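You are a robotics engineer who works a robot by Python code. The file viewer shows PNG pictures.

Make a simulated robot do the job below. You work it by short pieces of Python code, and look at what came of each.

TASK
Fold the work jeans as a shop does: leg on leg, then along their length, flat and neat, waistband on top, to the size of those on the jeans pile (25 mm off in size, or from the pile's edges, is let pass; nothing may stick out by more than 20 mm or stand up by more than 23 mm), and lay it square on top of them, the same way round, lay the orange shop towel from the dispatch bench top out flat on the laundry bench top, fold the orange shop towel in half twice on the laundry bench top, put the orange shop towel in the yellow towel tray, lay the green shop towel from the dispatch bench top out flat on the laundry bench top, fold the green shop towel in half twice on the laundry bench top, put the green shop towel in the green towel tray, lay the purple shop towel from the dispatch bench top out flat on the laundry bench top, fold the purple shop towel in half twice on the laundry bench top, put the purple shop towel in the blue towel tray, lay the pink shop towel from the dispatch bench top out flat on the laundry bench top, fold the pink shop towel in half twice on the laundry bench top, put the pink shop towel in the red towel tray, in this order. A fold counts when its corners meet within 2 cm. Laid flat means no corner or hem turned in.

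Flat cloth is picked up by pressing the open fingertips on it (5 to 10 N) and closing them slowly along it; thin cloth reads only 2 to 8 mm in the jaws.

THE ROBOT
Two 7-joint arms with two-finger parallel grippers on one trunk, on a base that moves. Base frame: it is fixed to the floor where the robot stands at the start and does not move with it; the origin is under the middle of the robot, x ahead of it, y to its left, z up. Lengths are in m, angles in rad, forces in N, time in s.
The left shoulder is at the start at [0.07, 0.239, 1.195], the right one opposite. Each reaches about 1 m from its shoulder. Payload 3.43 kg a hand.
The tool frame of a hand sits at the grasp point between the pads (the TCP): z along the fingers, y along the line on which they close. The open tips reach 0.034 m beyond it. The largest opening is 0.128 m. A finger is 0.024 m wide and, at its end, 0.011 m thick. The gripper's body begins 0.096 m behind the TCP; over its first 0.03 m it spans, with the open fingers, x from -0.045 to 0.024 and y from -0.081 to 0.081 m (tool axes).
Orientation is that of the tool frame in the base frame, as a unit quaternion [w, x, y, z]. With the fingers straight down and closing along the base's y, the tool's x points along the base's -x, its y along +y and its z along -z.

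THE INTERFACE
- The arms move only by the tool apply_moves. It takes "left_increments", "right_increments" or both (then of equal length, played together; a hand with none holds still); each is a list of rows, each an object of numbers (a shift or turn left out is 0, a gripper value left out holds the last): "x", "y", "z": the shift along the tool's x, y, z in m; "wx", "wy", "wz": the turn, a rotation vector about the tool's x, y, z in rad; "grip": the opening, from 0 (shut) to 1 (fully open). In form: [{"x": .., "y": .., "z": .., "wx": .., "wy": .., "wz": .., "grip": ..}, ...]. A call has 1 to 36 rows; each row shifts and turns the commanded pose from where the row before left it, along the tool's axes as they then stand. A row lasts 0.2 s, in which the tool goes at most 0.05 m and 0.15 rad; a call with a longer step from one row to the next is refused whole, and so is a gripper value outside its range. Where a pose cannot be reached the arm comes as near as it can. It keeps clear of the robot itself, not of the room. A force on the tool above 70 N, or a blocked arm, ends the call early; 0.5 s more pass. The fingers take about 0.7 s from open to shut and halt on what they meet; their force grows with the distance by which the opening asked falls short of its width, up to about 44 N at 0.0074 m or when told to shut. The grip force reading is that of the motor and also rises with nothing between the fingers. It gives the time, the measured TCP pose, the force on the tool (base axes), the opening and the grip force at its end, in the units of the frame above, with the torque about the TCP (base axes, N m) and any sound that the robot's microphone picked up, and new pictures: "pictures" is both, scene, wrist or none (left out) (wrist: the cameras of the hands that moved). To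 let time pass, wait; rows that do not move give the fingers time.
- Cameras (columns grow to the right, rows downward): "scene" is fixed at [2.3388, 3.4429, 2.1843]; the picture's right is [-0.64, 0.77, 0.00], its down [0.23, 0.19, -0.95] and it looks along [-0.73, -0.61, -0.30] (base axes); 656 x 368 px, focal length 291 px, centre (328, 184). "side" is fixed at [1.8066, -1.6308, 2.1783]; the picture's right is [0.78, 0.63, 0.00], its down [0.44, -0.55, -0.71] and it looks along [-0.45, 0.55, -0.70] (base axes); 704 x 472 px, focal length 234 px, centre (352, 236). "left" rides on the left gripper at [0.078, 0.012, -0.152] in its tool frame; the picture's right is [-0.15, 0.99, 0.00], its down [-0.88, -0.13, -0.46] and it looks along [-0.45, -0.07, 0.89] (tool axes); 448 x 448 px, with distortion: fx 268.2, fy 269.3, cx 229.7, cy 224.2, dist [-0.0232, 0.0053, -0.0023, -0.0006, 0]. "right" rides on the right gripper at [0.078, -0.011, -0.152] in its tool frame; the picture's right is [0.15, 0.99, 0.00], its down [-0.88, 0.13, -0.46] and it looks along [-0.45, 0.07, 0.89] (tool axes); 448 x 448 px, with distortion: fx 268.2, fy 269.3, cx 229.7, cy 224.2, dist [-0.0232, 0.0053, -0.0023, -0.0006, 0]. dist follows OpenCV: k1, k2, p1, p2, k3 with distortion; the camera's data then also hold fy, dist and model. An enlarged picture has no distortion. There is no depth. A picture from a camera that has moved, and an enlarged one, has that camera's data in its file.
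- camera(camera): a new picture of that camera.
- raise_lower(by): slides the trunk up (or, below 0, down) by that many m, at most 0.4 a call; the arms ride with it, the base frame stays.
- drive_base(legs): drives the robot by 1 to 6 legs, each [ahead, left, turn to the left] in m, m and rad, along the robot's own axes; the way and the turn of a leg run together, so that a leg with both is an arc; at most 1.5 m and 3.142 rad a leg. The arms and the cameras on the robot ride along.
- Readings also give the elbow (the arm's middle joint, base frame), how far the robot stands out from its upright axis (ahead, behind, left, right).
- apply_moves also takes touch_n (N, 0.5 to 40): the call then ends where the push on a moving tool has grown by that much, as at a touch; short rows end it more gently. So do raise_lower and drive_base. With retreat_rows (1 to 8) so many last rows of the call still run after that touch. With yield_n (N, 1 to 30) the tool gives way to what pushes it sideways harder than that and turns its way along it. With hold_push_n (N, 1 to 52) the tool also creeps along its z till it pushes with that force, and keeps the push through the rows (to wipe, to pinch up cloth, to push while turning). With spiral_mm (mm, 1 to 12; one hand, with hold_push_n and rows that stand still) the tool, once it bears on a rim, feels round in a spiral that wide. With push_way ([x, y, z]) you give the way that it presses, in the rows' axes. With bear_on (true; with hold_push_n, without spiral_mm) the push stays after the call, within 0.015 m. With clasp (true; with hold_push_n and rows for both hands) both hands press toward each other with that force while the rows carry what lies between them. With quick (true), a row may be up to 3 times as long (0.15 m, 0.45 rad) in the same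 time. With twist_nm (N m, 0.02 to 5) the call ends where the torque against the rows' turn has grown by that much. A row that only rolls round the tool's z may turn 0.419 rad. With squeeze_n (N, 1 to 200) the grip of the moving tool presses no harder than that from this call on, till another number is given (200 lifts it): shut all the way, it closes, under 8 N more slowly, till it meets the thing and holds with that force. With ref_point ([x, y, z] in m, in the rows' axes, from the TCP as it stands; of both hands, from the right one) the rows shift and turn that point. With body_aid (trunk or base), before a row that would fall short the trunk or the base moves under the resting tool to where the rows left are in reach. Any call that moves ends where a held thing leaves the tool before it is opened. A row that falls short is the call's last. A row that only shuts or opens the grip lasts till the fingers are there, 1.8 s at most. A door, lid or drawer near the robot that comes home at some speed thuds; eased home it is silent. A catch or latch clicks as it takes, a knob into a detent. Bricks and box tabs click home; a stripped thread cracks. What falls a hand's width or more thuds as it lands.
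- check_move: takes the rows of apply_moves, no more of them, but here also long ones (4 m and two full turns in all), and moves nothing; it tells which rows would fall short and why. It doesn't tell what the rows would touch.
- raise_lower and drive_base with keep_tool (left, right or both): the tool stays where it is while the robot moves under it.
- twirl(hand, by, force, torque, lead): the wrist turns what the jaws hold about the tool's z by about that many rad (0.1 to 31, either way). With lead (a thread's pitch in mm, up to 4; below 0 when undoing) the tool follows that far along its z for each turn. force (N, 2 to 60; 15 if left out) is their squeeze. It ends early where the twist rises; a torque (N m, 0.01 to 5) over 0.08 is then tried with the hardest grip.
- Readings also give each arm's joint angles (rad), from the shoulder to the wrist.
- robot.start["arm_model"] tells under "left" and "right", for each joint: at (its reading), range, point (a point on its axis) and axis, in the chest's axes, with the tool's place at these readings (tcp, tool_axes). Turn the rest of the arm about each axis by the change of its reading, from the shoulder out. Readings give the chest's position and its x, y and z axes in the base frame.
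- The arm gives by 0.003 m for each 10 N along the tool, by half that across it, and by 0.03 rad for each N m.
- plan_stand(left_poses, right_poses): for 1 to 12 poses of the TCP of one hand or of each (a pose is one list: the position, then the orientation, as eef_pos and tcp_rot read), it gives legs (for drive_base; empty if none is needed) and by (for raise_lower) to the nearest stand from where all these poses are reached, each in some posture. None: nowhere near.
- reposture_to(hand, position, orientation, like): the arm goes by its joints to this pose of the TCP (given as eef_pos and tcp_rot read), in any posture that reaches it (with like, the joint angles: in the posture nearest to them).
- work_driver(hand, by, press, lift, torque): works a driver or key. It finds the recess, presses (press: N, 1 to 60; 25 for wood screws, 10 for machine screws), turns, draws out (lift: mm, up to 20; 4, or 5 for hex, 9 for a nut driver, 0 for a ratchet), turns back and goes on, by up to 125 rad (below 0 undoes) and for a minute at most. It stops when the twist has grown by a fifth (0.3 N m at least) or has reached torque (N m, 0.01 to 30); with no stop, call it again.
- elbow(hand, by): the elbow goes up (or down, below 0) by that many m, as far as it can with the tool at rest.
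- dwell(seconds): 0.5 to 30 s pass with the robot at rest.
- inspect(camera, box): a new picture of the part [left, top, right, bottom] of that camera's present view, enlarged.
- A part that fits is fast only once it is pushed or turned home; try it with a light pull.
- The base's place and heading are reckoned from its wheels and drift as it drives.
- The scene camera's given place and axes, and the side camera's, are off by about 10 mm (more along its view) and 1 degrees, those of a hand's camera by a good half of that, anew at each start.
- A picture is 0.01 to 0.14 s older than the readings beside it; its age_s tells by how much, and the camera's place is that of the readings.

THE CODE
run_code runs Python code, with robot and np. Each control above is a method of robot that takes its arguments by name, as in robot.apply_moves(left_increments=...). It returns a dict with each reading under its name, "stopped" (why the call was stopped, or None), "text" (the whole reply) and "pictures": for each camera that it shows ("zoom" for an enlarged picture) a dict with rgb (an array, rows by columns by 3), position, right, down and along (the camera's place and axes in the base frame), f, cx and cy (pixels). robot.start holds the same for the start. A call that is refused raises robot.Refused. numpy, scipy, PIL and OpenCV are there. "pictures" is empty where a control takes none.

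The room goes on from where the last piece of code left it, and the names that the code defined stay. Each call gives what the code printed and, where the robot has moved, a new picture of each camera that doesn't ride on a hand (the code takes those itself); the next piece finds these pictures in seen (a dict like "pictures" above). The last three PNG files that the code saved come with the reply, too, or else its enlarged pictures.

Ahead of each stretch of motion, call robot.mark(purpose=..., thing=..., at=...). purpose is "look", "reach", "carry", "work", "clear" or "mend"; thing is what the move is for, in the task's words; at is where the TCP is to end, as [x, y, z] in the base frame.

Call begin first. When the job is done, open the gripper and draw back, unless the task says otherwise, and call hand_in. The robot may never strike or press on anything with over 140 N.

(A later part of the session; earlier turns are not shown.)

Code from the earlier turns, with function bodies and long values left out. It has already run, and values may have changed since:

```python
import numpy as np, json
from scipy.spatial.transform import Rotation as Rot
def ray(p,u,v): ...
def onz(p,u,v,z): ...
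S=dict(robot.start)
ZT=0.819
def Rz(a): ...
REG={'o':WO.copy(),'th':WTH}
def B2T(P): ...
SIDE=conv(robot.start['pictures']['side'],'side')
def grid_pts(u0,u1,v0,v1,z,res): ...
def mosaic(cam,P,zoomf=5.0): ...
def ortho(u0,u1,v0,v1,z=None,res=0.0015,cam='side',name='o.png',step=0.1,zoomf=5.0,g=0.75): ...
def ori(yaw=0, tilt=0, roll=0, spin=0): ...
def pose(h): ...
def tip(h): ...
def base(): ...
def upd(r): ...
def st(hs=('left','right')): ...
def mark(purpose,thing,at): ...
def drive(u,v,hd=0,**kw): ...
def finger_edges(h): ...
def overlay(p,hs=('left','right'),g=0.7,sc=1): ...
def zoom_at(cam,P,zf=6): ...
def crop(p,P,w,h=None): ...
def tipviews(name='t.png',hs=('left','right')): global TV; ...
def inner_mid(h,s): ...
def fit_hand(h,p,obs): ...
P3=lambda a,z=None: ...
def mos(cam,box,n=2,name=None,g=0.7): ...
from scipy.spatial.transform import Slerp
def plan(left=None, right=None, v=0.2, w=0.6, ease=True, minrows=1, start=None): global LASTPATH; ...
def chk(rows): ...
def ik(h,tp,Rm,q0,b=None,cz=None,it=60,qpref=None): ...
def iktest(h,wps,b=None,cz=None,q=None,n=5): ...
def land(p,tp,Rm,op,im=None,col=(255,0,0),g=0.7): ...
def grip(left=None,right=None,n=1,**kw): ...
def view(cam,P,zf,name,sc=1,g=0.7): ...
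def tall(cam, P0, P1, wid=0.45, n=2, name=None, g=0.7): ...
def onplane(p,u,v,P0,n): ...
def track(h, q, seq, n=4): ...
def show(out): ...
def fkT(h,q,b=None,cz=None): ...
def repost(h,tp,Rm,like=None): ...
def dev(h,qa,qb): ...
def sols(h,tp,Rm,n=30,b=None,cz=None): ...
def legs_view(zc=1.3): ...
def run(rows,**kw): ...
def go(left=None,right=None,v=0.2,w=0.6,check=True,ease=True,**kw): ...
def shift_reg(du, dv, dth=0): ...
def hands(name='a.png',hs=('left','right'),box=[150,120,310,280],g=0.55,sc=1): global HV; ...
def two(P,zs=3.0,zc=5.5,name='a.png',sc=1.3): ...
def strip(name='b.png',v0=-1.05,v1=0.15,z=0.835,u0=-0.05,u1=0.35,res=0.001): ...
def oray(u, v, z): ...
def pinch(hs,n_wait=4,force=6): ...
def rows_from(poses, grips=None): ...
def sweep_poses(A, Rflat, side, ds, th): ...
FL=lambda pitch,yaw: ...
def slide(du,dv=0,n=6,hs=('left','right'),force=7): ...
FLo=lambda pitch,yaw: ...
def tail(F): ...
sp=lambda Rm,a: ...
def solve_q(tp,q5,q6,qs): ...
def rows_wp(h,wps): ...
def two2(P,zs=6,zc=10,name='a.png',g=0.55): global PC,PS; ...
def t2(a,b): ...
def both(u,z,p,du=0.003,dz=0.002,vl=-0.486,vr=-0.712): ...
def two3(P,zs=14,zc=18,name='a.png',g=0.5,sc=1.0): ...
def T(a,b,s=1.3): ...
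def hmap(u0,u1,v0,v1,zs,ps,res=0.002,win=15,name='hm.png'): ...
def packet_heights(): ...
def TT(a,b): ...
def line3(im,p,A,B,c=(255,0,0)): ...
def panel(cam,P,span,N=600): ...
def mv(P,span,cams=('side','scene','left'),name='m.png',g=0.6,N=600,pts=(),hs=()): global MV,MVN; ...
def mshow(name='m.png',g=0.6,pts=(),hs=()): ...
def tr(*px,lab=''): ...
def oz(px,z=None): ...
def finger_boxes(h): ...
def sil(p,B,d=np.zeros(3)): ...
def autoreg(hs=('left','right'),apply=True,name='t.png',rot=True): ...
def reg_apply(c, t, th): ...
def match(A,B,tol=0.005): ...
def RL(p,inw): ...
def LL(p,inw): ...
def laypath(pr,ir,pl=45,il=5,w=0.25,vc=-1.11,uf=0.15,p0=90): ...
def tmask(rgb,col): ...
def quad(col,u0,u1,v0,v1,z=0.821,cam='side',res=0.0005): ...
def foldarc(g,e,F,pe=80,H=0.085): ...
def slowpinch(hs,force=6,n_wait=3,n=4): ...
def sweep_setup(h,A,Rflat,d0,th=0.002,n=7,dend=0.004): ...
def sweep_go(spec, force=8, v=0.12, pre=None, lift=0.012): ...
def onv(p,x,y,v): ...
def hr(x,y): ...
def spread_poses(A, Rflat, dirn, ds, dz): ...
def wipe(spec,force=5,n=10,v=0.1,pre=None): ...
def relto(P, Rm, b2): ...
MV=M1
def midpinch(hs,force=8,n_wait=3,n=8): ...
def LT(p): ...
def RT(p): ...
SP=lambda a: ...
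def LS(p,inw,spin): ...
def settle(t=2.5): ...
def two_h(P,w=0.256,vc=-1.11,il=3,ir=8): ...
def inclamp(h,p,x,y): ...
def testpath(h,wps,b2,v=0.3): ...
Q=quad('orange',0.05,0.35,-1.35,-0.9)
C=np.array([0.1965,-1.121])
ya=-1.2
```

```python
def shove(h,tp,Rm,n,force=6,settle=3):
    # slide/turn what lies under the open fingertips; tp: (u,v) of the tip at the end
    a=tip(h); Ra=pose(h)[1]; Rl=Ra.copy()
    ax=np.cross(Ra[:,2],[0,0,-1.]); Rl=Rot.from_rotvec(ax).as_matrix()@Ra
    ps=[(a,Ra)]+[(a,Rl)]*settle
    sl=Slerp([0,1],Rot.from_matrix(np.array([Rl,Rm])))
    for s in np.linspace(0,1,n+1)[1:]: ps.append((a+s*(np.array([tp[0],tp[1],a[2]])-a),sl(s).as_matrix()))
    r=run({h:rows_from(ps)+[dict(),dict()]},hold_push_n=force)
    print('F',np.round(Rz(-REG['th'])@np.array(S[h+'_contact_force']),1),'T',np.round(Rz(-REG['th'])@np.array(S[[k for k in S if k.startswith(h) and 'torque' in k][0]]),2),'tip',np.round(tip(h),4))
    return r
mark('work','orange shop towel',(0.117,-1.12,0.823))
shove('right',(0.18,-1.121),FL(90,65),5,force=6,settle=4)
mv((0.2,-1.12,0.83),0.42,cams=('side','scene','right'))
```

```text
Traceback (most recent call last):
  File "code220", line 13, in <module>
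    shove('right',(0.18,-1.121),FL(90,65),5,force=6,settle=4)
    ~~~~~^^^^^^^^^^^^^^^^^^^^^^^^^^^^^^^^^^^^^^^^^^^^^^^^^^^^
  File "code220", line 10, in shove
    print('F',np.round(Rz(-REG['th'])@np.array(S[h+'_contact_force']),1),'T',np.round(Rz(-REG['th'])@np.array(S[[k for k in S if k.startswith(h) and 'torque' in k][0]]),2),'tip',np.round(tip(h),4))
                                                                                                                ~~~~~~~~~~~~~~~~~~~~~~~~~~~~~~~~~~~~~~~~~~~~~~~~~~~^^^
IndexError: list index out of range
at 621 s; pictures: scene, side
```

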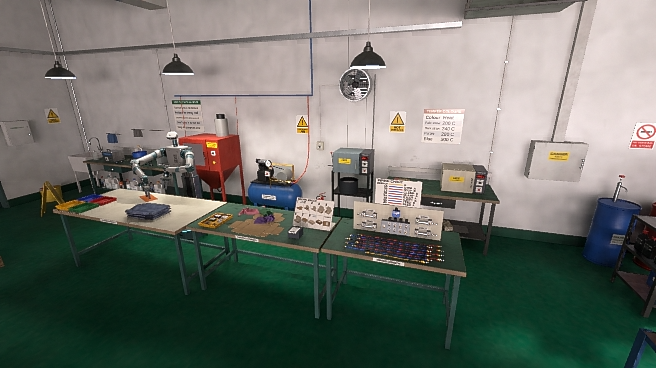

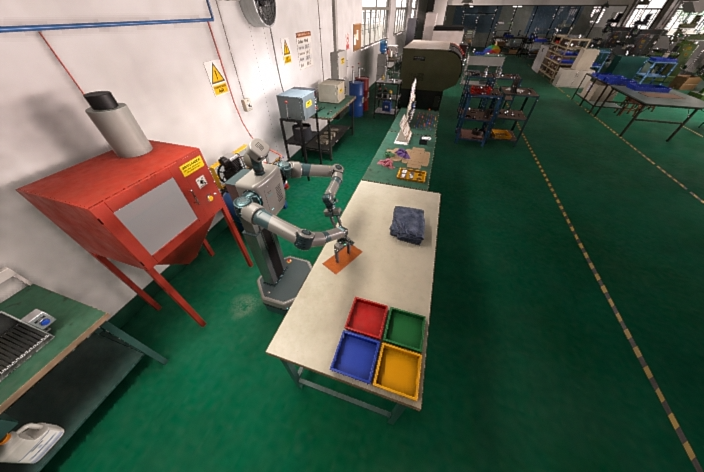

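```python
print([k for k in S if 'orq' in k or 'right' in k])
st(['right'])
mv((0.18,-1.12,0.83),0.42,cams=('side','scene','right'))
```

```text
['right_eef_pos', 'right_tcp_rot', 'right_contact_force', 'right_moment', 'right_opening', 'right_grip_force', 'right_joint angles', 'right_elbow', 'right_mean force', "right joints allow a turn about the tool's z of", 'right hand out of reach, approached as far as the arm can', 'stopped in row 7 (right hand)']
right tip [ 0.181 -1.121  0.822] z [ 0. -0. -1.] y [-0.42 -0.91  0.  ] F [-0.4 -0.1  6.6] open 0.1099 gf 0.0 q [1.4, 0.23, -1.96, 1.42, 1.45, -1.13, -1.46] elb [ 0.05 -1.4   1.24]
base [-0.438 -1.09   0.003] chest z 1.3263 t 620.8
at 621 s; pictures: m.png
```

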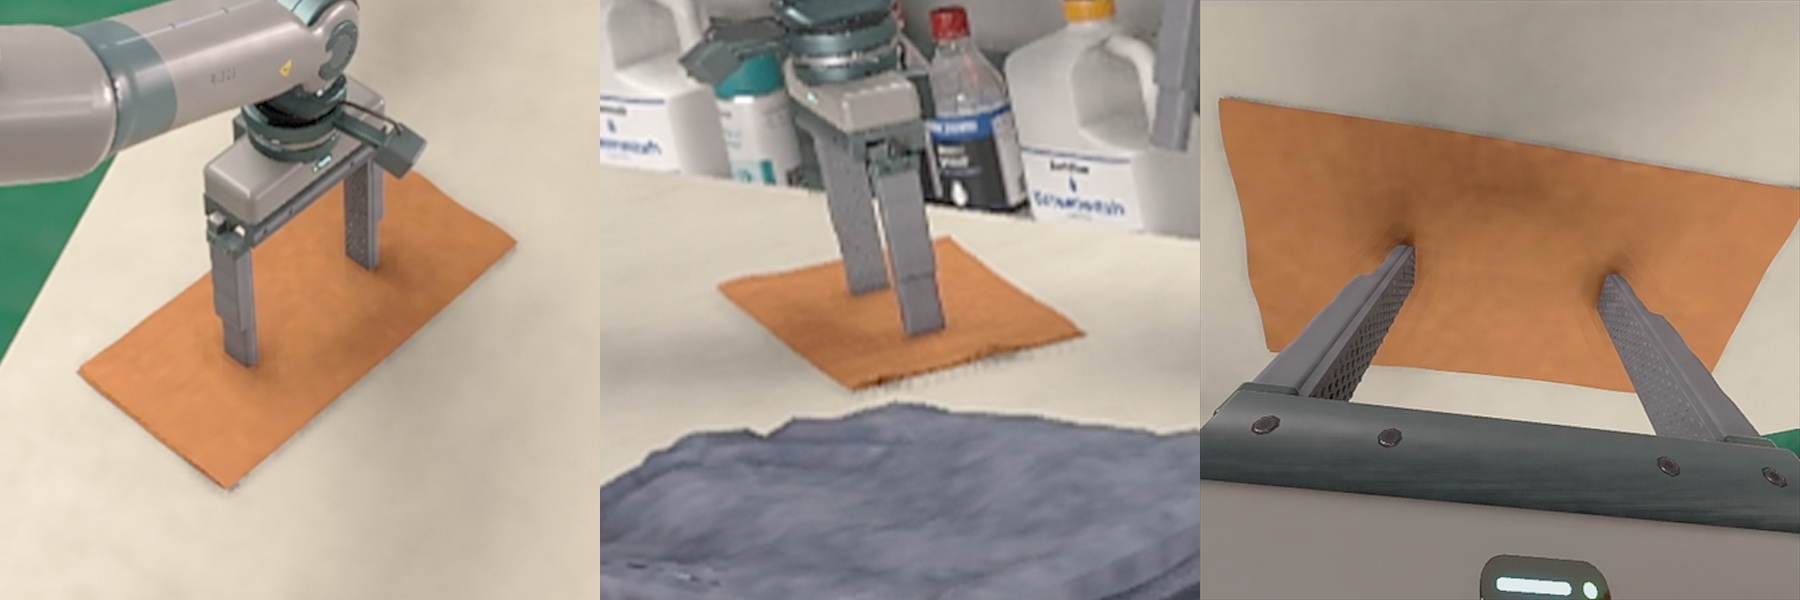

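```python
def shove(h,tp,Rm,n,force=6,settle=3):
    # slide/turn what lies under the open fingertips; tp: (u,v) of the tip at the end
    a=tip(h); Ra=pose(h)[1]
    ax=np.cross(Ra[:,2],[0,0,-1.]); Rl=Rot.from_rotvec(ax).as_matrix()@Ra
    ps=[(a,Ra)]+[(a,Rl)]*settle
    sl=Slerp([0,1],Rot.from_matrix(np.array([Rl,Rm])))
    for s in np.linspace(0,1,n+1)[1:]: ps.append((a+s*(np.array([tp[0],tp[1],a[2]])-a),sl(s).as_matrix()))
    r=run({h:rows_from(ps)+[dict()]},hold_push_n=force)
    print('F',np.round(Rz(-REG['th'])@np.array(S[h+'_contact_force']),1),'T',np.round(Rz(-REG['th'])@np.array(S[h+'_moment']),2),'tip',np.round(tip(h),4))
    return r
shove('right',(0.112,-1.125),FL(90,0),11,force=6,settle=0)
st(['right'])
mv((0.11,-1.12,0.83),0.42,cams=('side','scene','right'))
ortho(-0.1,0.35,-1.35,-0.9,z=0.823,res=0.0006,step=0.05)
```

```text
F [ 1.4 -0.5  7.1] T [-0.01  0.    0.07] tip [ 0.1136 -1.1262  0.8216]
right tip [ 0.114 -1.126  0.822] z [ 0.  0. -1.] y [-1.  0. -0.] F [ 1.4 -0.5  7.1] open 0.1099 gf 0.1 q [1.34, 0.32, -1.89, 1.67, 1.29, -1.21, -0.13] elb [ 0.04 -1.43  1.22]
base [-0.438 -1.09   0.003] chest z 1.3263 t 623.6
at 624 s; pictures: scene, side, m.png, o.png
```

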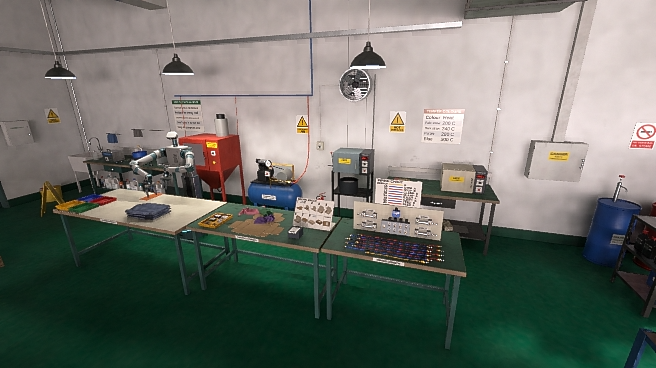

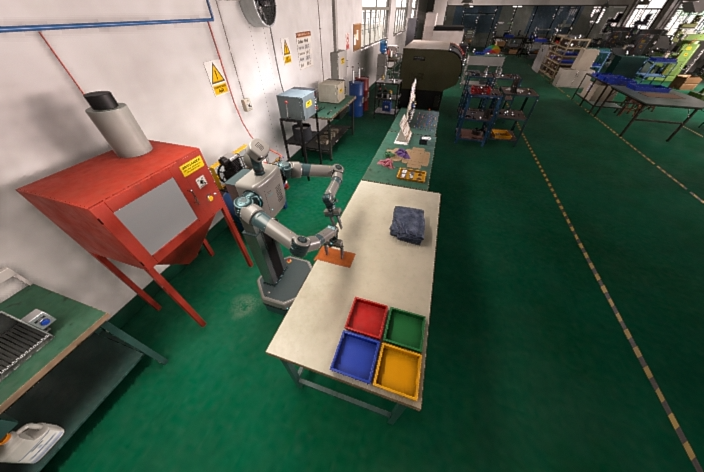

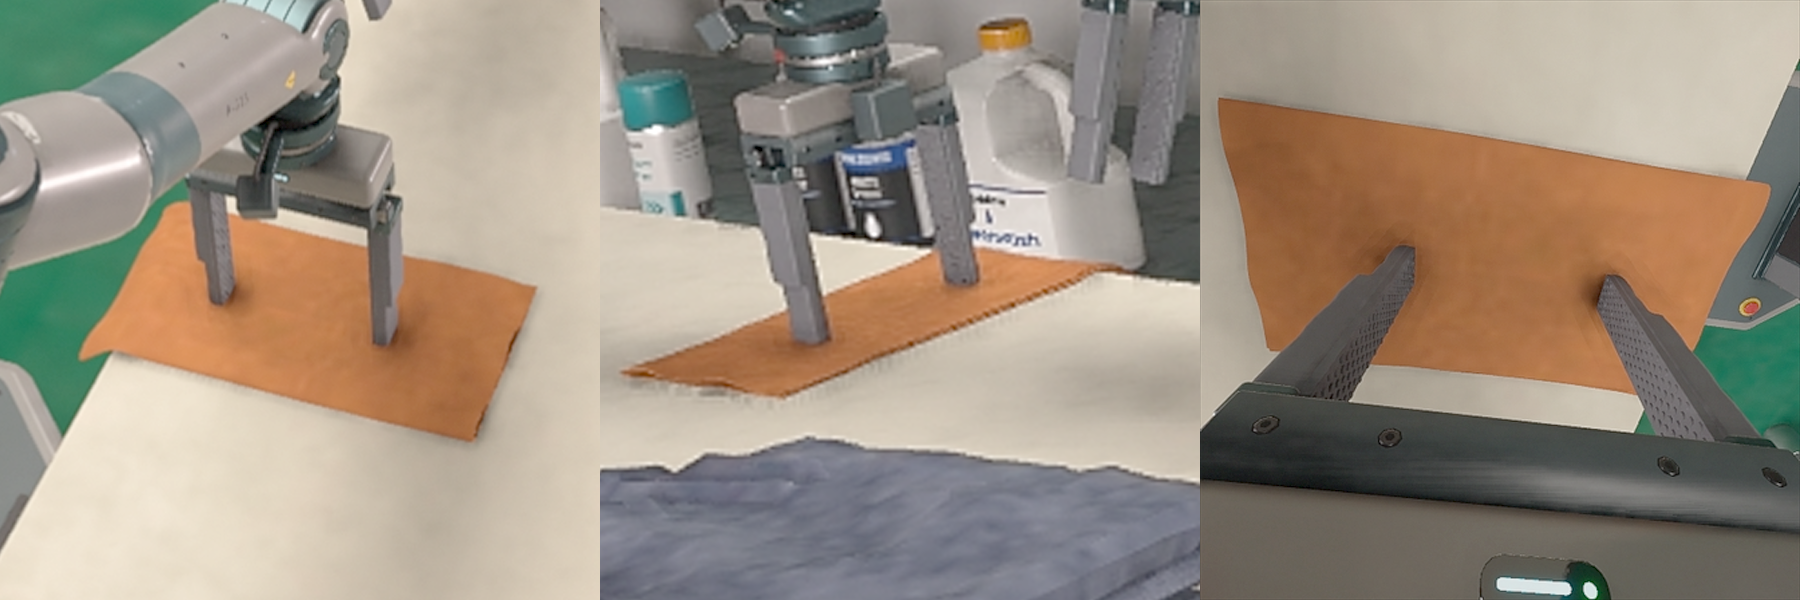

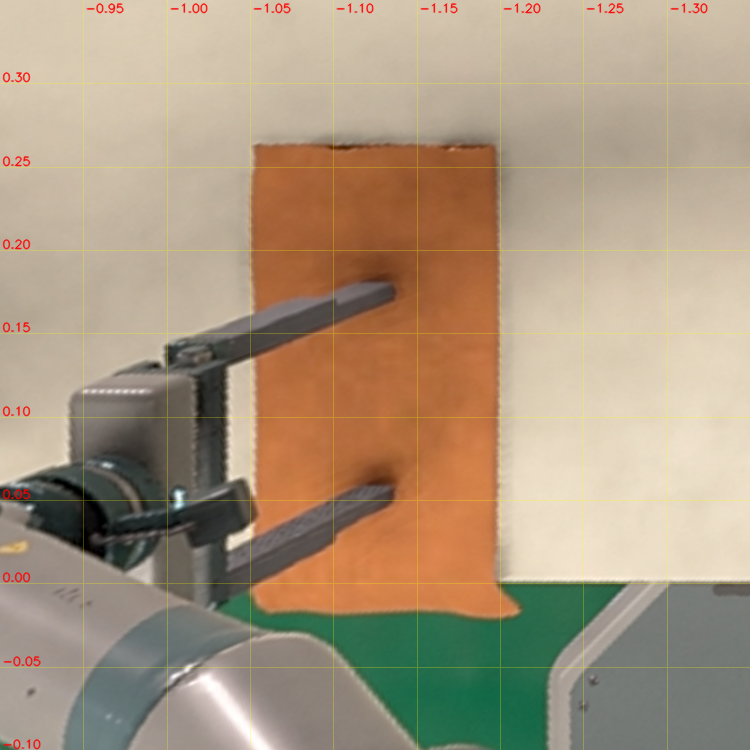

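```python
print('edge',np.round(oz((1783,60),ZT),3),np.round(oz((1752,150),ZT),3),np.round(oz((1638,415),ZT),3))
print('far corners',np.round(oz((1219,99),0.823),3),np.round(oz((1268,349),0.823),3))
tr((79,358),(1769,187),lab='near crease corner')
vc=-1.126
mark('reach','orange shop towel',(-0.005,vc,0.82))
go(right=[((0.11,vc,0.845),FL(88,0),0.11),((0.06,vc,0.885),FL(68,0),0.09),((-0.03,vc,0.875),FL(35,0),0.07),((-0.05,vc,0.835),FL(16,0),0.07),((-0.035,vc,0.824),FL(12,0),0.07),((-0.009,vc,0.819),FL(12,0),0.07)],v=0.15,w=0.7)
st(['right'])
mv((-0.01,vc,0.82),0.25,cams=('side','scene','right'),hs=('right',))
```

```text
edge [ 0.006 -1.249  0.819] [ 0.003 -1.211  0.819] [ 0.003 -1.03   0.819]
far corners [ 0.259 -1.196  0.823] [ 0.259 -1.055  0.823]
near crease corner [-0.028 -1.195  0.801] [0.0006, 0.0006]
  >> right hand out of reach, approached as far as the arm can row 9 (row 9: joint 3, 6 at its end (1 is at the shoulder); short by 0.017 m and 0.122 rad)
OFF by {'right': array([-0.011,  0.002,  0.068])}
right tip [-0.027 -1.124  0.874] z [ 0.79 -0.   -0.61] y [-0.61  0.   -0.79] F [-1.2 -0.1  0.9] open 0.0701 gf 0.0 q [1.34, -0.2, -2.56, 2.33, 0.43, -2.02, 1.29] elb [ 0.03 -1.23  1.2 ]
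base [-0.438 -1.09   0.003] chest z 1.3258 t 626.6
at 627 s; pictures: scene, side, m.png
```

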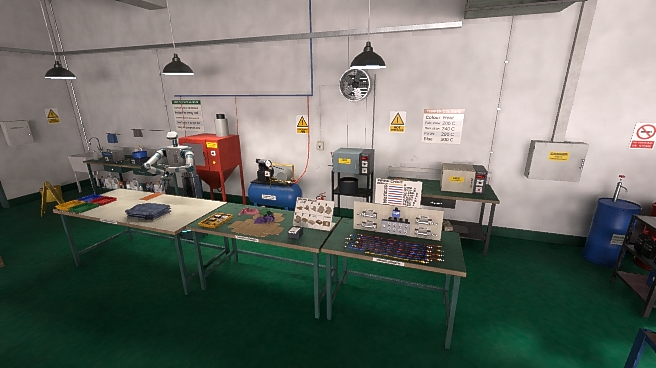

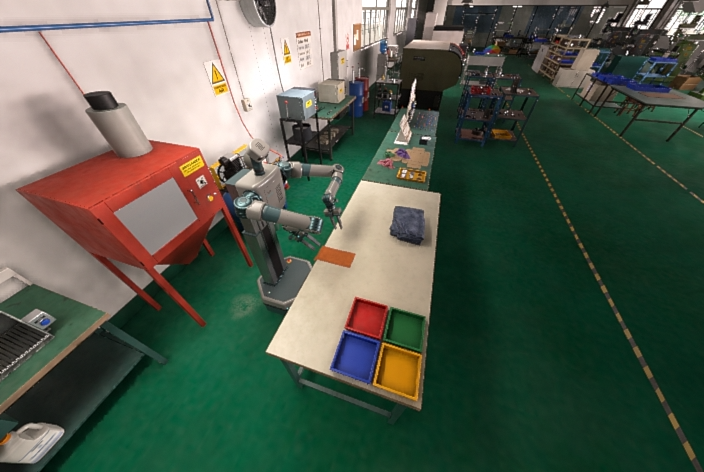

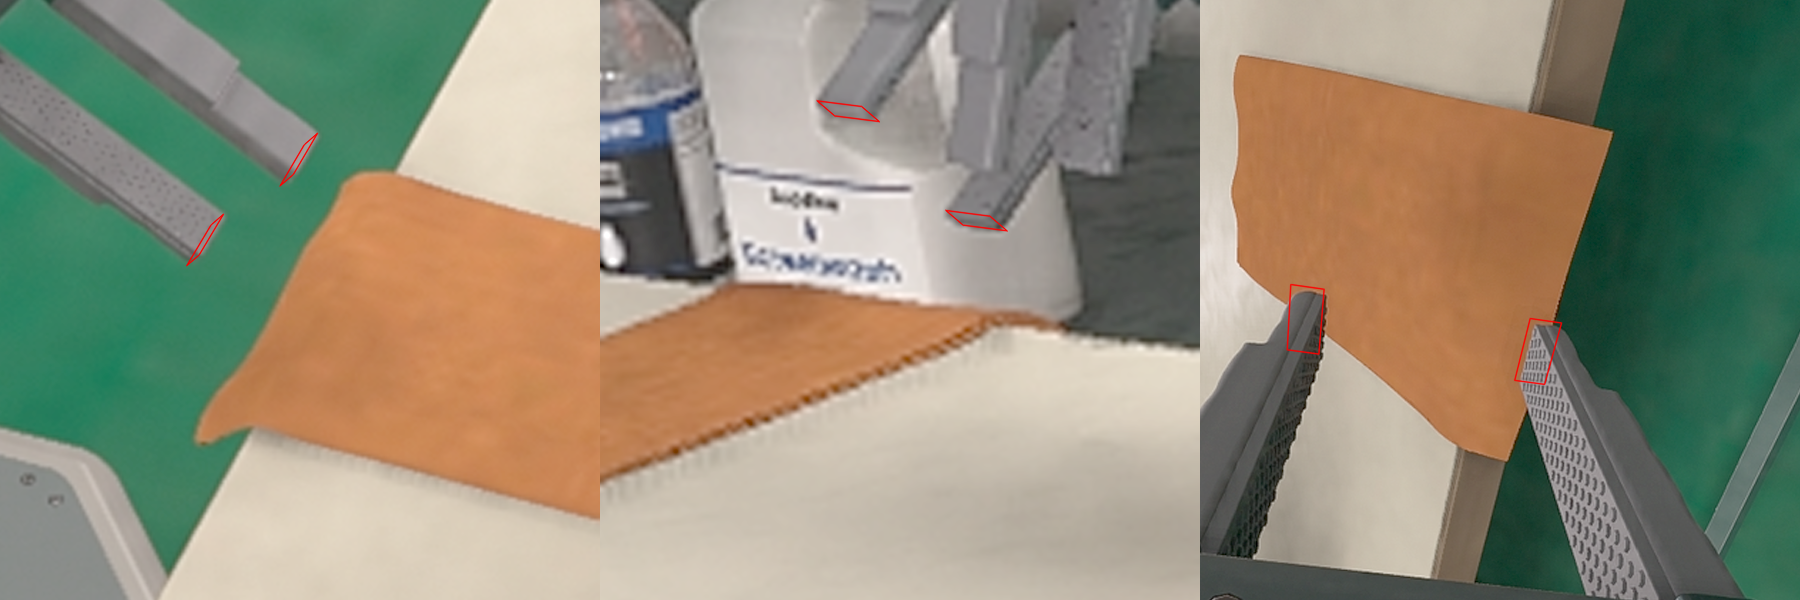

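```python
from scipy.optimize import least_squares
AM=robot.start['arm_model']
print([k for k in S if 'chest' in k])
def fkc(h,q):
    m=AM[h]; Rm=np.eye(3); t=np.zeros(3); pts=[]
    for i in range(7):
        a=np.array(m['axis'][i]); a/=np.linalg.norm(a); p=np.array(m['point'][i]); Ri=Rot.from_rotvec(a*(q[i]-m['at'][i])).as_matrix()
        pts.append(Rm@p+t); t=t+Rm@(p-Ri@p); Rm=Rm@Ri
    return Rm@np.array(m['tcp'])+t,Rm@np.array(m['tool_axes']).T,pts
def fk(h,q,b=None,cz=None):
    b=base() if b is None else np.array([b[0],b[1],np.radians(b[2])]); cz=S['chest position'][2] if cz is None else cz
    p,Rm,pts=fkc(h,q); Rb=Rz(b[2]); o=np.array([b[0],b[1],cz])+Rb@CHO
    return Rb@(p+0.034*Rm[:,2])+o,Rb@Rm,Rb@pts[3]+o
CHO=np.zeros(3); b_=base(); c_=B2T(S['chest position']); CHO=Rz(-b_[2])@(c_-[b_[0],b_[1],c_[2]]); print('CHO',CHO)
for h in ('left','right'):
    p,Rm,e=fk(h,S[h+'_joint angles']); print(np.round(p-tip(h),4),np.round(Rot.from_matrix(Rm.T@pose(h)[1]).as_rotvec(),3),np.round(e,2))
def ik(h,P,Rm,q0,b=None,cz=None,pull=None,wp=0.02):
    rg=np.array(AM[h]['range']); 
    def f(q):
        p,R_,e=fk(h,q,b,cz); r=[(p-P)*10,Rot.from_matrix(Rm.T@R_).as_rotvec()*3]
        r.append(wp*((q-rg.mean(1))/(np.diff(rg)[:,0]/2))**3 if pull is None else wp*5*(e-pull))
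        return np.concatenate(r)
    s=least_squares(f,np.clip(q0,rg[:,0]+1e-3,rg[:,1]-1e-3),bounds=(rg[:,0],rg[:,1])); p,R_,e=fk(h,s.x,b,cz)
    return s.x,e,np.linalg.norm(p-P),np.min(np.minimum(s.x-rg[:,0],rg[:,1]-s.x))
q=np.array(S['right_joint angles'])
for pull in [(0,-1.3,1.2),(-0.1,-1.5,1.15),(-0.2,-1.6,1.05),(-0.35,-1.6,0.95)]:
    print('pull',pull); qq=q
    for P,R_ in [(tip('right'),pose('right')[1]),((-0.05,vc,0.835),FL(16,0)),((-0.005,vc,0.819),FL(12,0)),((0.03,vc,0.89),FL(40,0)),((0.116,vc,0.925),FL(80,0)),((0.237,vc,0.832),FL(112,0))]:
        qq,e,err,mg=ik('right',np.array(P),R_,qq,pull=np.array(pull)); print('  ',np.round(qq,2),np.round(e,2),round(err,4),round(mg,2))
```

```text
['chest position', 'chest axes']
CHO [0.0052214  0.00235521 0.        ]
[-0.0009  0.0023  0.0042] [ 0.005  0.001 -0.002] [-0.06 -0.57  1.22]
[-0.0008  0.0026  0.0041] [-0.007 -0.001 -0.004] [ 0.03 -1.22  1.21]
pull (0, -1.3, 1.2)
   [ 1.34 -0.19 -2.57  2.32  0.42 -2.01  1.28] [ 0.03 -1.23  1.21] 0.0005 0.0
   [ 0.53  0.31 -2.06  2.03 -0.89 -2.01  0.21] [-0.17 -1.43  0.96] 0.0 0.0
   [ 0.66  0.26 -2.16  1.9  -0.79 -2.01  0.38] [-0.12 -1.41  0.98] 0.0 0.0
   [ 1.36  0.06 -2.37  2.3   0.31 -1.89  0.94] [ 0.05 -1.33  1.22] 0.0 0.12
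   [ 1.19  0.4  -1.48  1.92  1.05 -1.62 -0.08] [ 0.01 -1.46  1.18] 0.0 0.39
   [ 1.21 -0.19 -1.24  0.18  1.25 -1.64 -1.22] [ 0.03 -1.21  1.19] 0.0025 0.14
pull (-0.1, -1.5, 1.15)
   [ 1.34 -0.19 -2.57  2.32  0.42 -2.01  1.28] [ 0.03 -1.23  1.21] 0.0005 0.0
   [ 0.53  0.31 -2.06  2.03 -0.89 -2.01  0.21] [-0.17 -1.43  0.96] 0.0 0.0
   [ 0.66  0.26 -2.16  1.9  -0.79 -2.01  0.38] [-0.12 -1.41  0.98] 0.0 0.0
   [ 0.92  0.34 -1.89  2.3  -0.06 -1.97  0.28] [-0.04 -1.44  1.07] 0.0 0.04
   [ 1.03  0.37 -1.27  1.92  0.94 -1.78 -0.19] [-0.01 -1.45  1.12] 0.0 0.22
   [ 1.2  -0.19 -1.09  0.18  1.11 -1.66 -1.22] [ 0.03 -1.22  1.19] 0.0025 0.15
pull (-0.2, -1.6, 1.05)
   [ 1.34 -0.19 -2.57  2.32  0.42 -2.01  1.28] [ 0.03 -1.23  1.21] 0.0005 0.0
   [ 0.39  0.37 -1.88  2.03 -1.01 -1.86  0.09] [-0.22 -1.45  0.94] 0.0 0.15
   [ 0.42  0.37 -1.84  1.9  -1.02 -1.76  0.17] [-0.21 -1.45  0.95] 0.0 0.25
   [ 0.56  0.38 -1.51  2.3  -0.3  -1.89 -0.16] [-0.14 -1.45  0.98] 0.0 0.11
   [ 0.86  0.29 -1.04  1.92  0.79 -1.95 -0.34] [-0.04 -1.42  1.07] 0.0 0.06
   [ 1.17 -0.2  -0.8   0.19  0.8  -1.69 -1.23] [ 0.03 -1.22  1.19] 0.0025 0.15
pull (-0.35, -1.6, 0.95)
   [ 1.34 -0.19 -2.57  2.32  0.42 -2.01  1.28] [ 0.03 -1.23  1.21] 0.0005 0.0
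   [ 0.06  0.4  -1.48  2.03 -1.19 -1.52 -0.08] [-0.34 -1.46  0.92] 0.0 0.48
   [ 0.09  0.38 -1.41  1.9  -1.22 -1.42  0.01] [-0.32 -1.46  0.92] 0.0 0.59
   [ 0.22  0.3  -1.14  2.3  -0.47 -1.74 -0.54] [-0.26 -1.42  0.92] 0.0 0.21
   [ 0.8   0.26 -0.96  1.92  0.72 -2.01 -0.4 ] [-0.05 -1.41  1.05] 0.0 0.0
   [ 1.16 -0.21 -0.58  0.19  0.58 -1.7  -1.25] [ 0.02 -1.22  1.19] 0.0025 0.16
at 627 s; pictures: none, as the robot has not moved
```

```python
def simpath(h,wps,b2,q0=None,cz=None,n=3,wp=0.02,verbose=False):
    qq=np.array(S[h+'_joint angles']) if q0 is None else np.array(q0); P0,R0_,e=fk(h,qq,b2,cz); out=[]; 
    for P,R_ in wps:
        sl=Slerp([0,1],Rot.from_matrix(np.array([R0_,R_]))); m=9; er=0
        for s in np.linspace(0,1,n+1)[1:]:
            qq,e,err,mg=ik(h,P0+s*(np.array(P)-P0),sl(s).as_matrix(),qq,b2,cz,wp=wp); m=min(m,mg); er=max(er,err)
        P0,R0_=np.array(P),R_; out.append(round(float(m if er<0.003 else -er),2))
        if verbose: print('   ',np.round(qq,2),np.round(e,2))
    return out,qq
wps=[((-0.06,vc,0.835),FL(16,0)),((-0.005,vc,0.819),FL(12,0)),((0.03,vc,0.89),FL(40,0)),((0.08,vc,0.92),FL(65,0)),((0.116,vc,0.925),FL(80,0))]
for b2 in [(-0.48,-1.09,0),(-0.52,-1.09,0),(-0.56,-1.09,0),(-0.52,-1.0,0),(-0.52,-0.9,0),(-0.56,-1.0,0)]:
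    print(b2,simpath('right',wps,b2)[0],testpath('right',wps,b2,v=0.15)[1][:150])
```

```text
(-0.48, -1.09, 0) [-0.04, 0.55, 0.28, 0.3, 0.53] right hand would fall short: row 1, 2, 3, 4 (row 1: joint 3, 6 at its end (1 is at the shoulder); short by 0.01 m and 0.07 rad; another posture of the
(-0.52, -1.09, 0) [-0.03, 0.58, 0.36, 0.3, 0.62] right hand would fall short: row 1, 2, 3, 4 (row 1: joint 3, 6 at its end (1 is at the shoulder); short by 0.01 m and 0.07 rad; another posture of the
(-0.56, -1.09, 0) [-0.01, 0.63, 0.45, 0.42, 0.64] right hand would fall short: row 1, 2, 3, 4 (row 1: joint 3, 6 at its end (1 is at the shoulder); short by 0.011 m and 0.052 rad; another posture of t
(-0.52, -1.0, 0) [-0.02, 0.48, 0.25, 0.28, 0.55] right hand would fall short: row 1, 2, 3, 4, 5 (row 1: joint 3, 6 at its end (1 is at the shoulder); short by 0.02 m and 0.052 rad; another posture of
(-0.52, -0.9, 0) [0.2, 0.44, 0.21, 0.23, 0.51] right hand would fall short: row 1, 2, 3, 4, 5, 6, 7 (row 1: joint 3, 6 at its end (1 is at the shoulder); short by 0.024 m and 0.035 rad; another pos
(-0.56, -1.0, 0) [-0.01, 0.53, 0.34, 0.38, 0.66] right hand would fall short: row 1, 2, 3, 4, 5 (row 1: joint 3, 6 at its end (1 is at the shoulder); short by 0.019 m and 0.052 rad; another posture o
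at 627 s; pictures: scene, side
```

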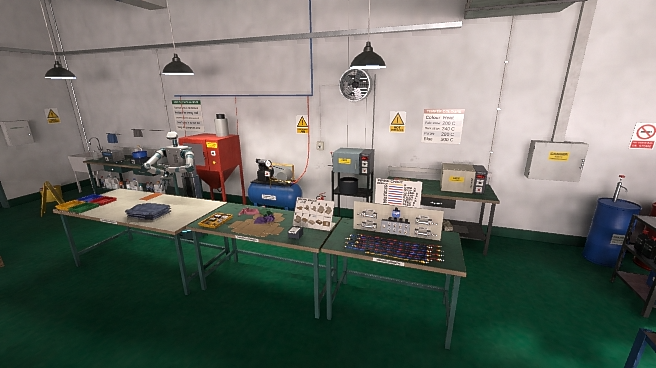

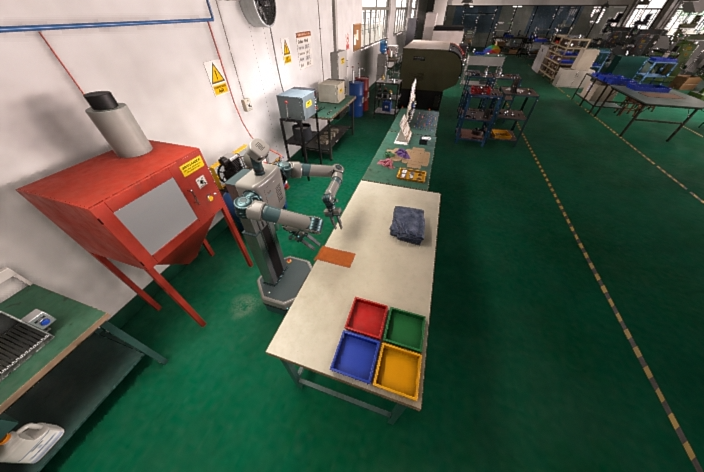

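```python
w0=[(tip('right'),pose('right')[1])]
for b2 in [(-0.50,-1.09,0),(-0.53,-1.09,0),(-0.56,-1.09,0),(-0.53,-1.0,0),(-0.56,-1.0,0)]:
    print(b2,simpath('right',w0+wps,b2)[0],testpath('right',w0+wps,b2,v=0.15)[1][:150])
simpath('right',w0+wps,(-0.54,-1.09,0),verbose=True)
```

```text
(-0.5, -1.09, 0) [0.0, 0.33, 0.56, 0.32, 0.3, 0.59] right hand would fall short: row 4, 5, 6 (row 4: joint 3, 6 at its end (1 is at the shoulder); short by 0.012 m and 0.052 rad; another posture of the 
(-0.53, -1.09, 0) [0.0, 0.37, 0.59, 0.38, 0.3, 0.62] right hand would fall short: row 6, 7 (row 6: joint 3, 6 at its end (1 is at the shoulder); short by 0.026 m and 0.122 rad; another posture of the arm
(-0.56, -1.09, 0) [0.0, 0.41, 0.63, 0.45, 0.42, 0.64] every row is in reach
(-0.53, -1.0, 0) [0.0, 0.26, 0.49, 0.27, 0.31, 0.58] every row is in reach
(-0.56, -1.0, 0) [0.19, 0.3, 0.53, 0.34, 0.38, 0.66] every row is in reach
    [ 0.    0.12 -0.81  2.18 -0.55 -1.42 -0.84] [-0.44 -1.36  0.9 ]
    [-0.11  0.27 -1.    1.96 -1.14 -1.09 -0.27] [-0.49 -1.42  0.91]
    [ 0.01  0.27 -1.01  1.8  -1.18 -1.04 -0.13] [-0.45 -1.41  0.91]
    [ 0.17  0.12 -0.77  2.11 -0.39 -1.51 -0.85] [-0.37 -1.36  0.91]
    [ 1.34  0.38 -1.74  1.9   0.85 -1.41  0.06] [-0.07 -1.46  1.23]
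    [ 1.39  0.33 -1.68  1.57  1.23 -1.36 -0.27] [-0.06 -1.43  1.25]
at 627 s; pictures: scene, side
```

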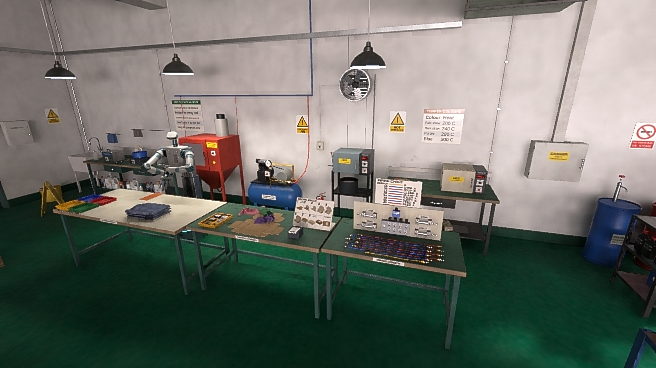

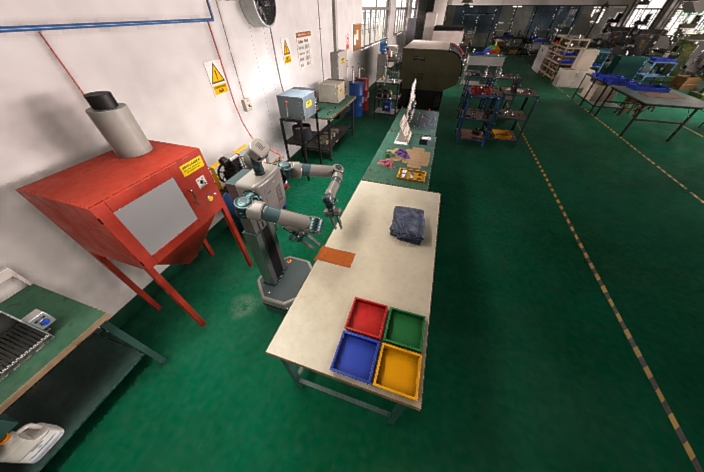

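```python
print(np.round(onz(SIDE,205,325,0),2),np.round(onz(SIDE,250,266,0),2))
drive(-0.56,-1.03,0,keep_tool='right'); st(['right'])
go(right=[((-0.052,vc,0.84),FL(18,0),0.07),((-0.04,vc,0.824),FL(12,0),0.07),((-0.009,vc,0.819),FL(12,0),0.07)],v=0.12,w=0.5)
st(['right'])
mv((-0.01,vc,0.82),0.25,cams=('side','scene','right'),hs=('right',))
```

```text
[-1.06 -1.67  0.  ] [-1.08 -0.92  0.  ]
right tip [-0.03  -1.124  0.872] z [ 0.79 -0.01 -0.61] y [-0.61  0.   -0.79] F [-0.3 -0.2 -0.3] open 0.0701 gf 0.1 q [1.49, 0.11, -2.56, 2.23, 0.22, -1.69, 1.05] elb [-0.07 -1.3   1.27]
base [-0.566 -1.03   0.002] chest z 1.3271 t 630.2
right tip [-0.012 -1.129  0.819] z [ 0.98 -0.   -0.2 ] y [-0.2   0.   -0.98] F [0.1 0.4 0.4] open 0.0701 gf 0.0 q [0.98, 0.3, -2.34, 1.84, -0.51, -1.88, 0.69] elb [-0.16 -1.37  1.08]
base [-0.566 -1.03   0.002] chest z 1.3278 t 632.1
at 632 s; pictures: scene, side, m.png
```

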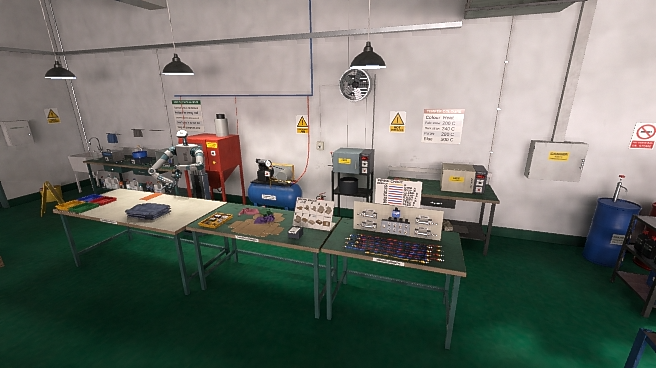

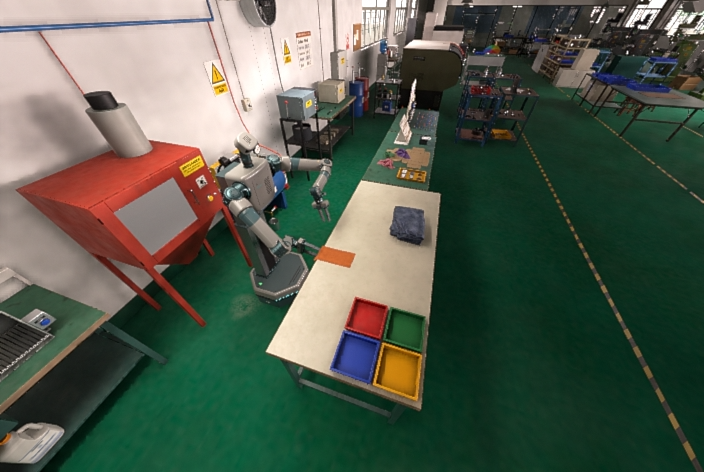

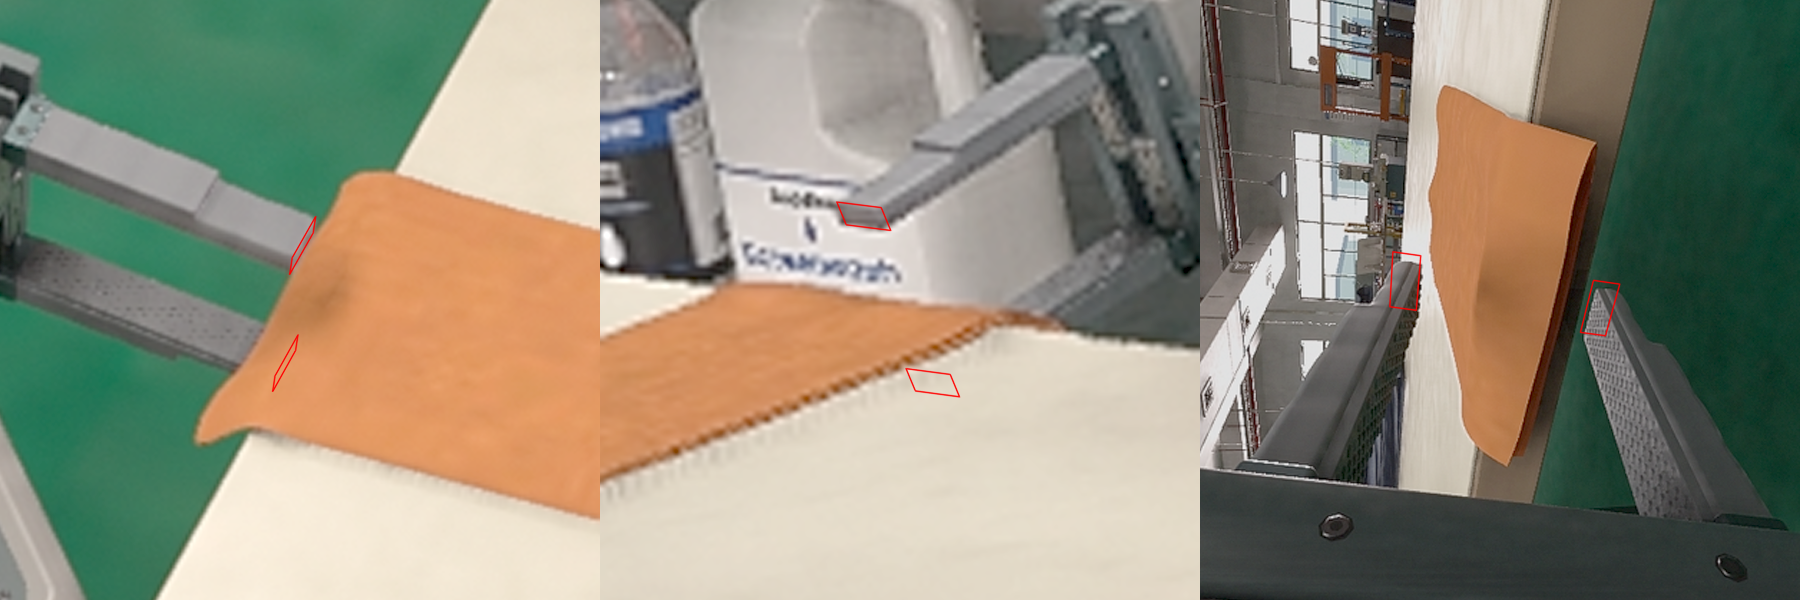

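```python
R_=MV[2]
def onu(p,x,y,u):
    o,d=ray(p,x,y); return o+d*(u-o[0])/d[0]
for x,y in [(1546,10),(1533,105),(1476,455),(1471,490)]: print('top edge',np.round(oz((x,y),ZT),4),np.round(onu(R_,x-1200,y,0.0),4))
for x,y in [(1650,10),(1610,180),(1540,480)]: print('low edge',np.round(oz((x,y),ZT-0.035),4),np.round(onu(R_,x-1200,y,0.0),4))
tr((196,441),(1595,142),lab='crease corner')
for u in (-0.012,-0.018,-0.024): print(u,np.round(onu(R_,1568-1200,280,u),4))
```

```text
top edge [-0.0052 -1.2299  0.819 ] [ 0.     -1.2306  0.8176]
top edge [-0.0083 -1.201   0.819 ] [ 0.     -1.2007  0.8167]
top edge [-0.0084 -1.0408  0.819 ] [ 0.     -1.0332  0.8167]
top edge [-0.0097 -1.0186  0.819 ] [-0.     -1.0087  0.8163]
low edge [-0.009  -1.2356  0.784 ] [ 0.     -1.237   0.7798]
low edge [-0.0098 -1.1791  0.784 ] [ 0.     -1.1776  0.7794]
low edge [-0.0127 -1.0265  0.784 ] [-0.     -1.0139  0.7779]
crease corner [-0.028 -1.194  0.801] [0.0007, 0.0007]
-0.012 [-0.012  -1.1376  0.7929]
-0.018 [-0.018  -1.1399  0.7955]
-0.024 [-0.024  -1.1422  0.7981]
at 632 s; pictures: none, as the robot has not moved
```

```python
def clamp_edge(spec,d0=0.07,ue=-0.004,ze=0.8215):
    # spec: hand -> (v, R); the lower fingertip rises along the bench face as the jaws shut
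    rows={}
    for h,(v_,R_) in spec.items():
        sp=-R_[2,2]; a=tip(h); P0=np.array([ue+d0/2*sp,v_,ze-0.0025]); W=[]
        for s in (0.4,0.8,1): W.append((a+s*(P0-a),R_,None))
        ds=[0.06,0.046,0.032,0.02,0.01,0.0]; 
        for i,d in enumerate(ds):
            dn=ds[min(i+1,len(ds)-1)]; W.append((np.array([ue+dn/2*sp,v_,ze-0.0025*d/d0]),R_,d*d0/0.07))
        rows[h]=rows_wp(h,W)[h]+[dict(),dict()]
    return run(rows)
clamp_edge({'right':(vc,FL(12,0))})
st(['right'])
mv((-0.01,vc,0.82),0.25,cams=('side','scene','right'))
```

```text
right tip [-0.002 -1.124  0.822] z [ 0.98 -0.   -0.22] y [-0.22 -0.   -0.98] F [-2.8 -0.1 -1.2] open 0.0025 gf 43.9 q [0.83, 0.41, -2.07, 1.85, -0.66, -1.73, 0.47] elb [-0.21 -1.42  1.04]
base [-0.566 -1.03   0.002] chest z 1.327 t 634.9
at 635 s; pictures: scene, side, m.png
```

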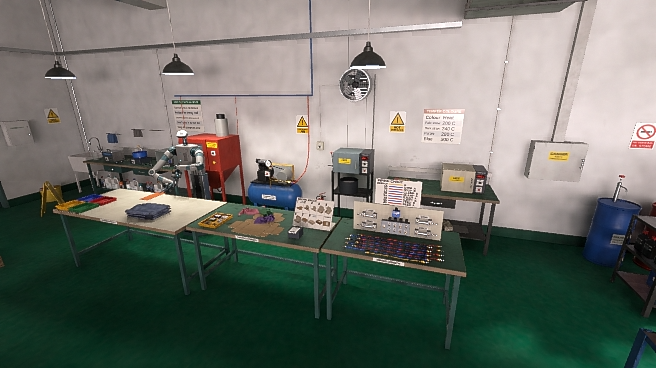

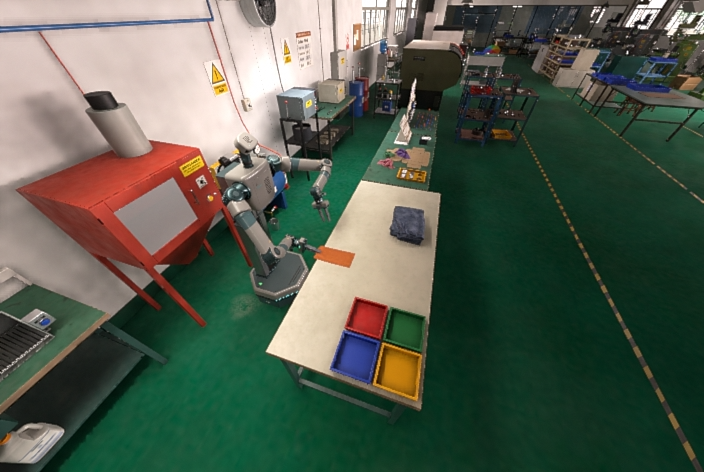

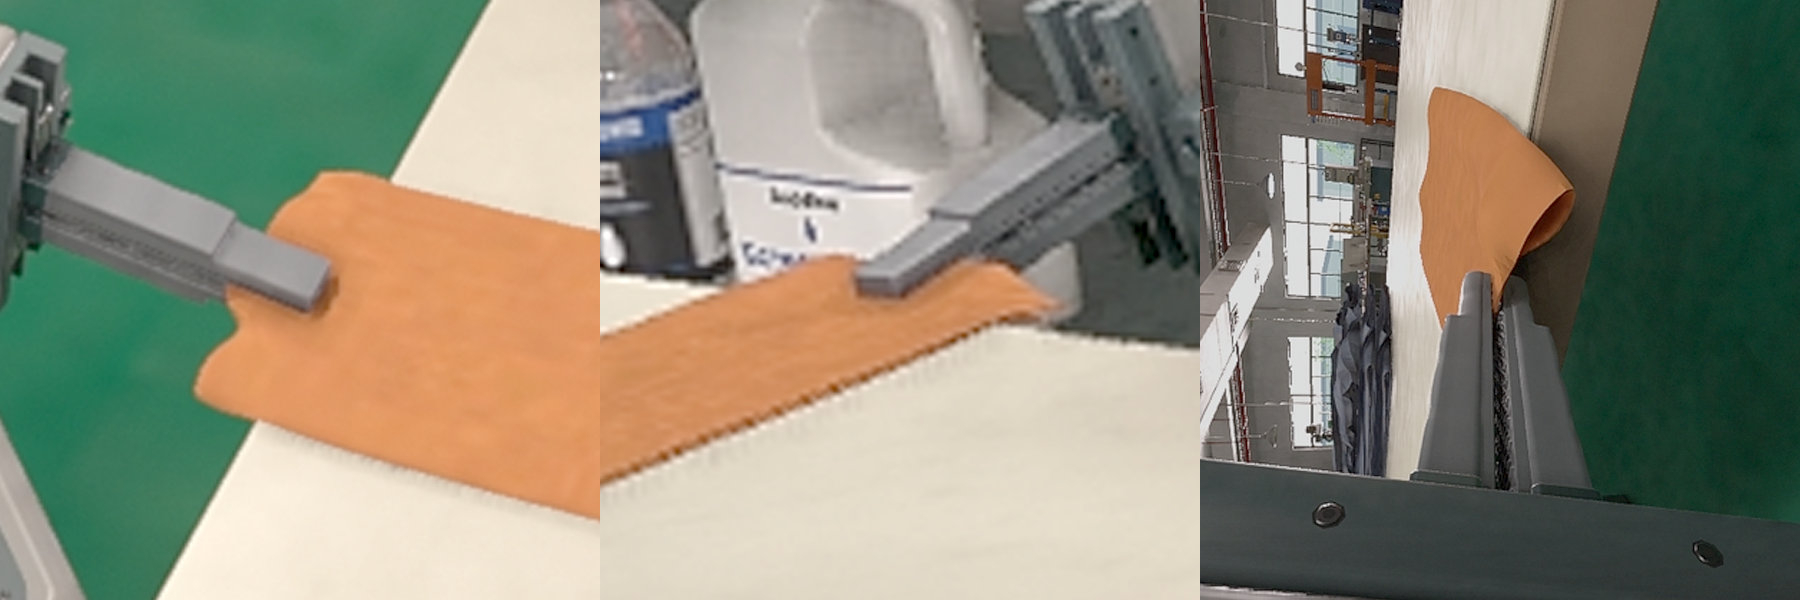

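```python
print({k:np.round(v,3) for k,v in quad('orange',-0.06,0.35,-1.25,-1.0,z=0.823).items()})
mark('work','orange shop towel',(0.2,vc,0.835))
go(right=[((-0.003,vc,0.838),FL(20,0),None),((0.008,vc,0.872),FL(40,0),None),((0.028,vc,0.897),FL(62,0),None)],v=0.1,w=0.6)
st(['right'])
print({k:np.round(v,3) for k,v in quad('orange',0.1,0.35,-1.25,-1.0,z=0.823).items()})
mv((0.09,vc,0.85),0.36,cams=('side','scene','right'))
```

```text
{'FL': array([ 0.259, -1.054]), 'FR': array([ 0.259, -1.197]), 'NR': array([-0.027, -1.189]), 'NL': array([-0.028, -1.058])}
right tip [ 0.027 -1.126  0.896] z [ 0.48 -0.   -0.88] y [-0.88 -0.   -0.48] F [ 0.1 -0.   0.3] open 0.0025 gf 43.5 q [1.2, 0.54, -1.68, 2.07, 0.64, -1.48, 0.05] elb [-0.13 -1.46  1.18]
base [-0.566 -1.03   0.002] chest z 1.3279 t 637.2
{'FL': array([ 0.252, -1.053]), 'FR': array([ 0.255, -1.195]), 'NR': array([ 0.101, -1.199]), 'NL': array([ 0.101, -1.055])}
at 637 s; pictures: scene, side, m.png
```

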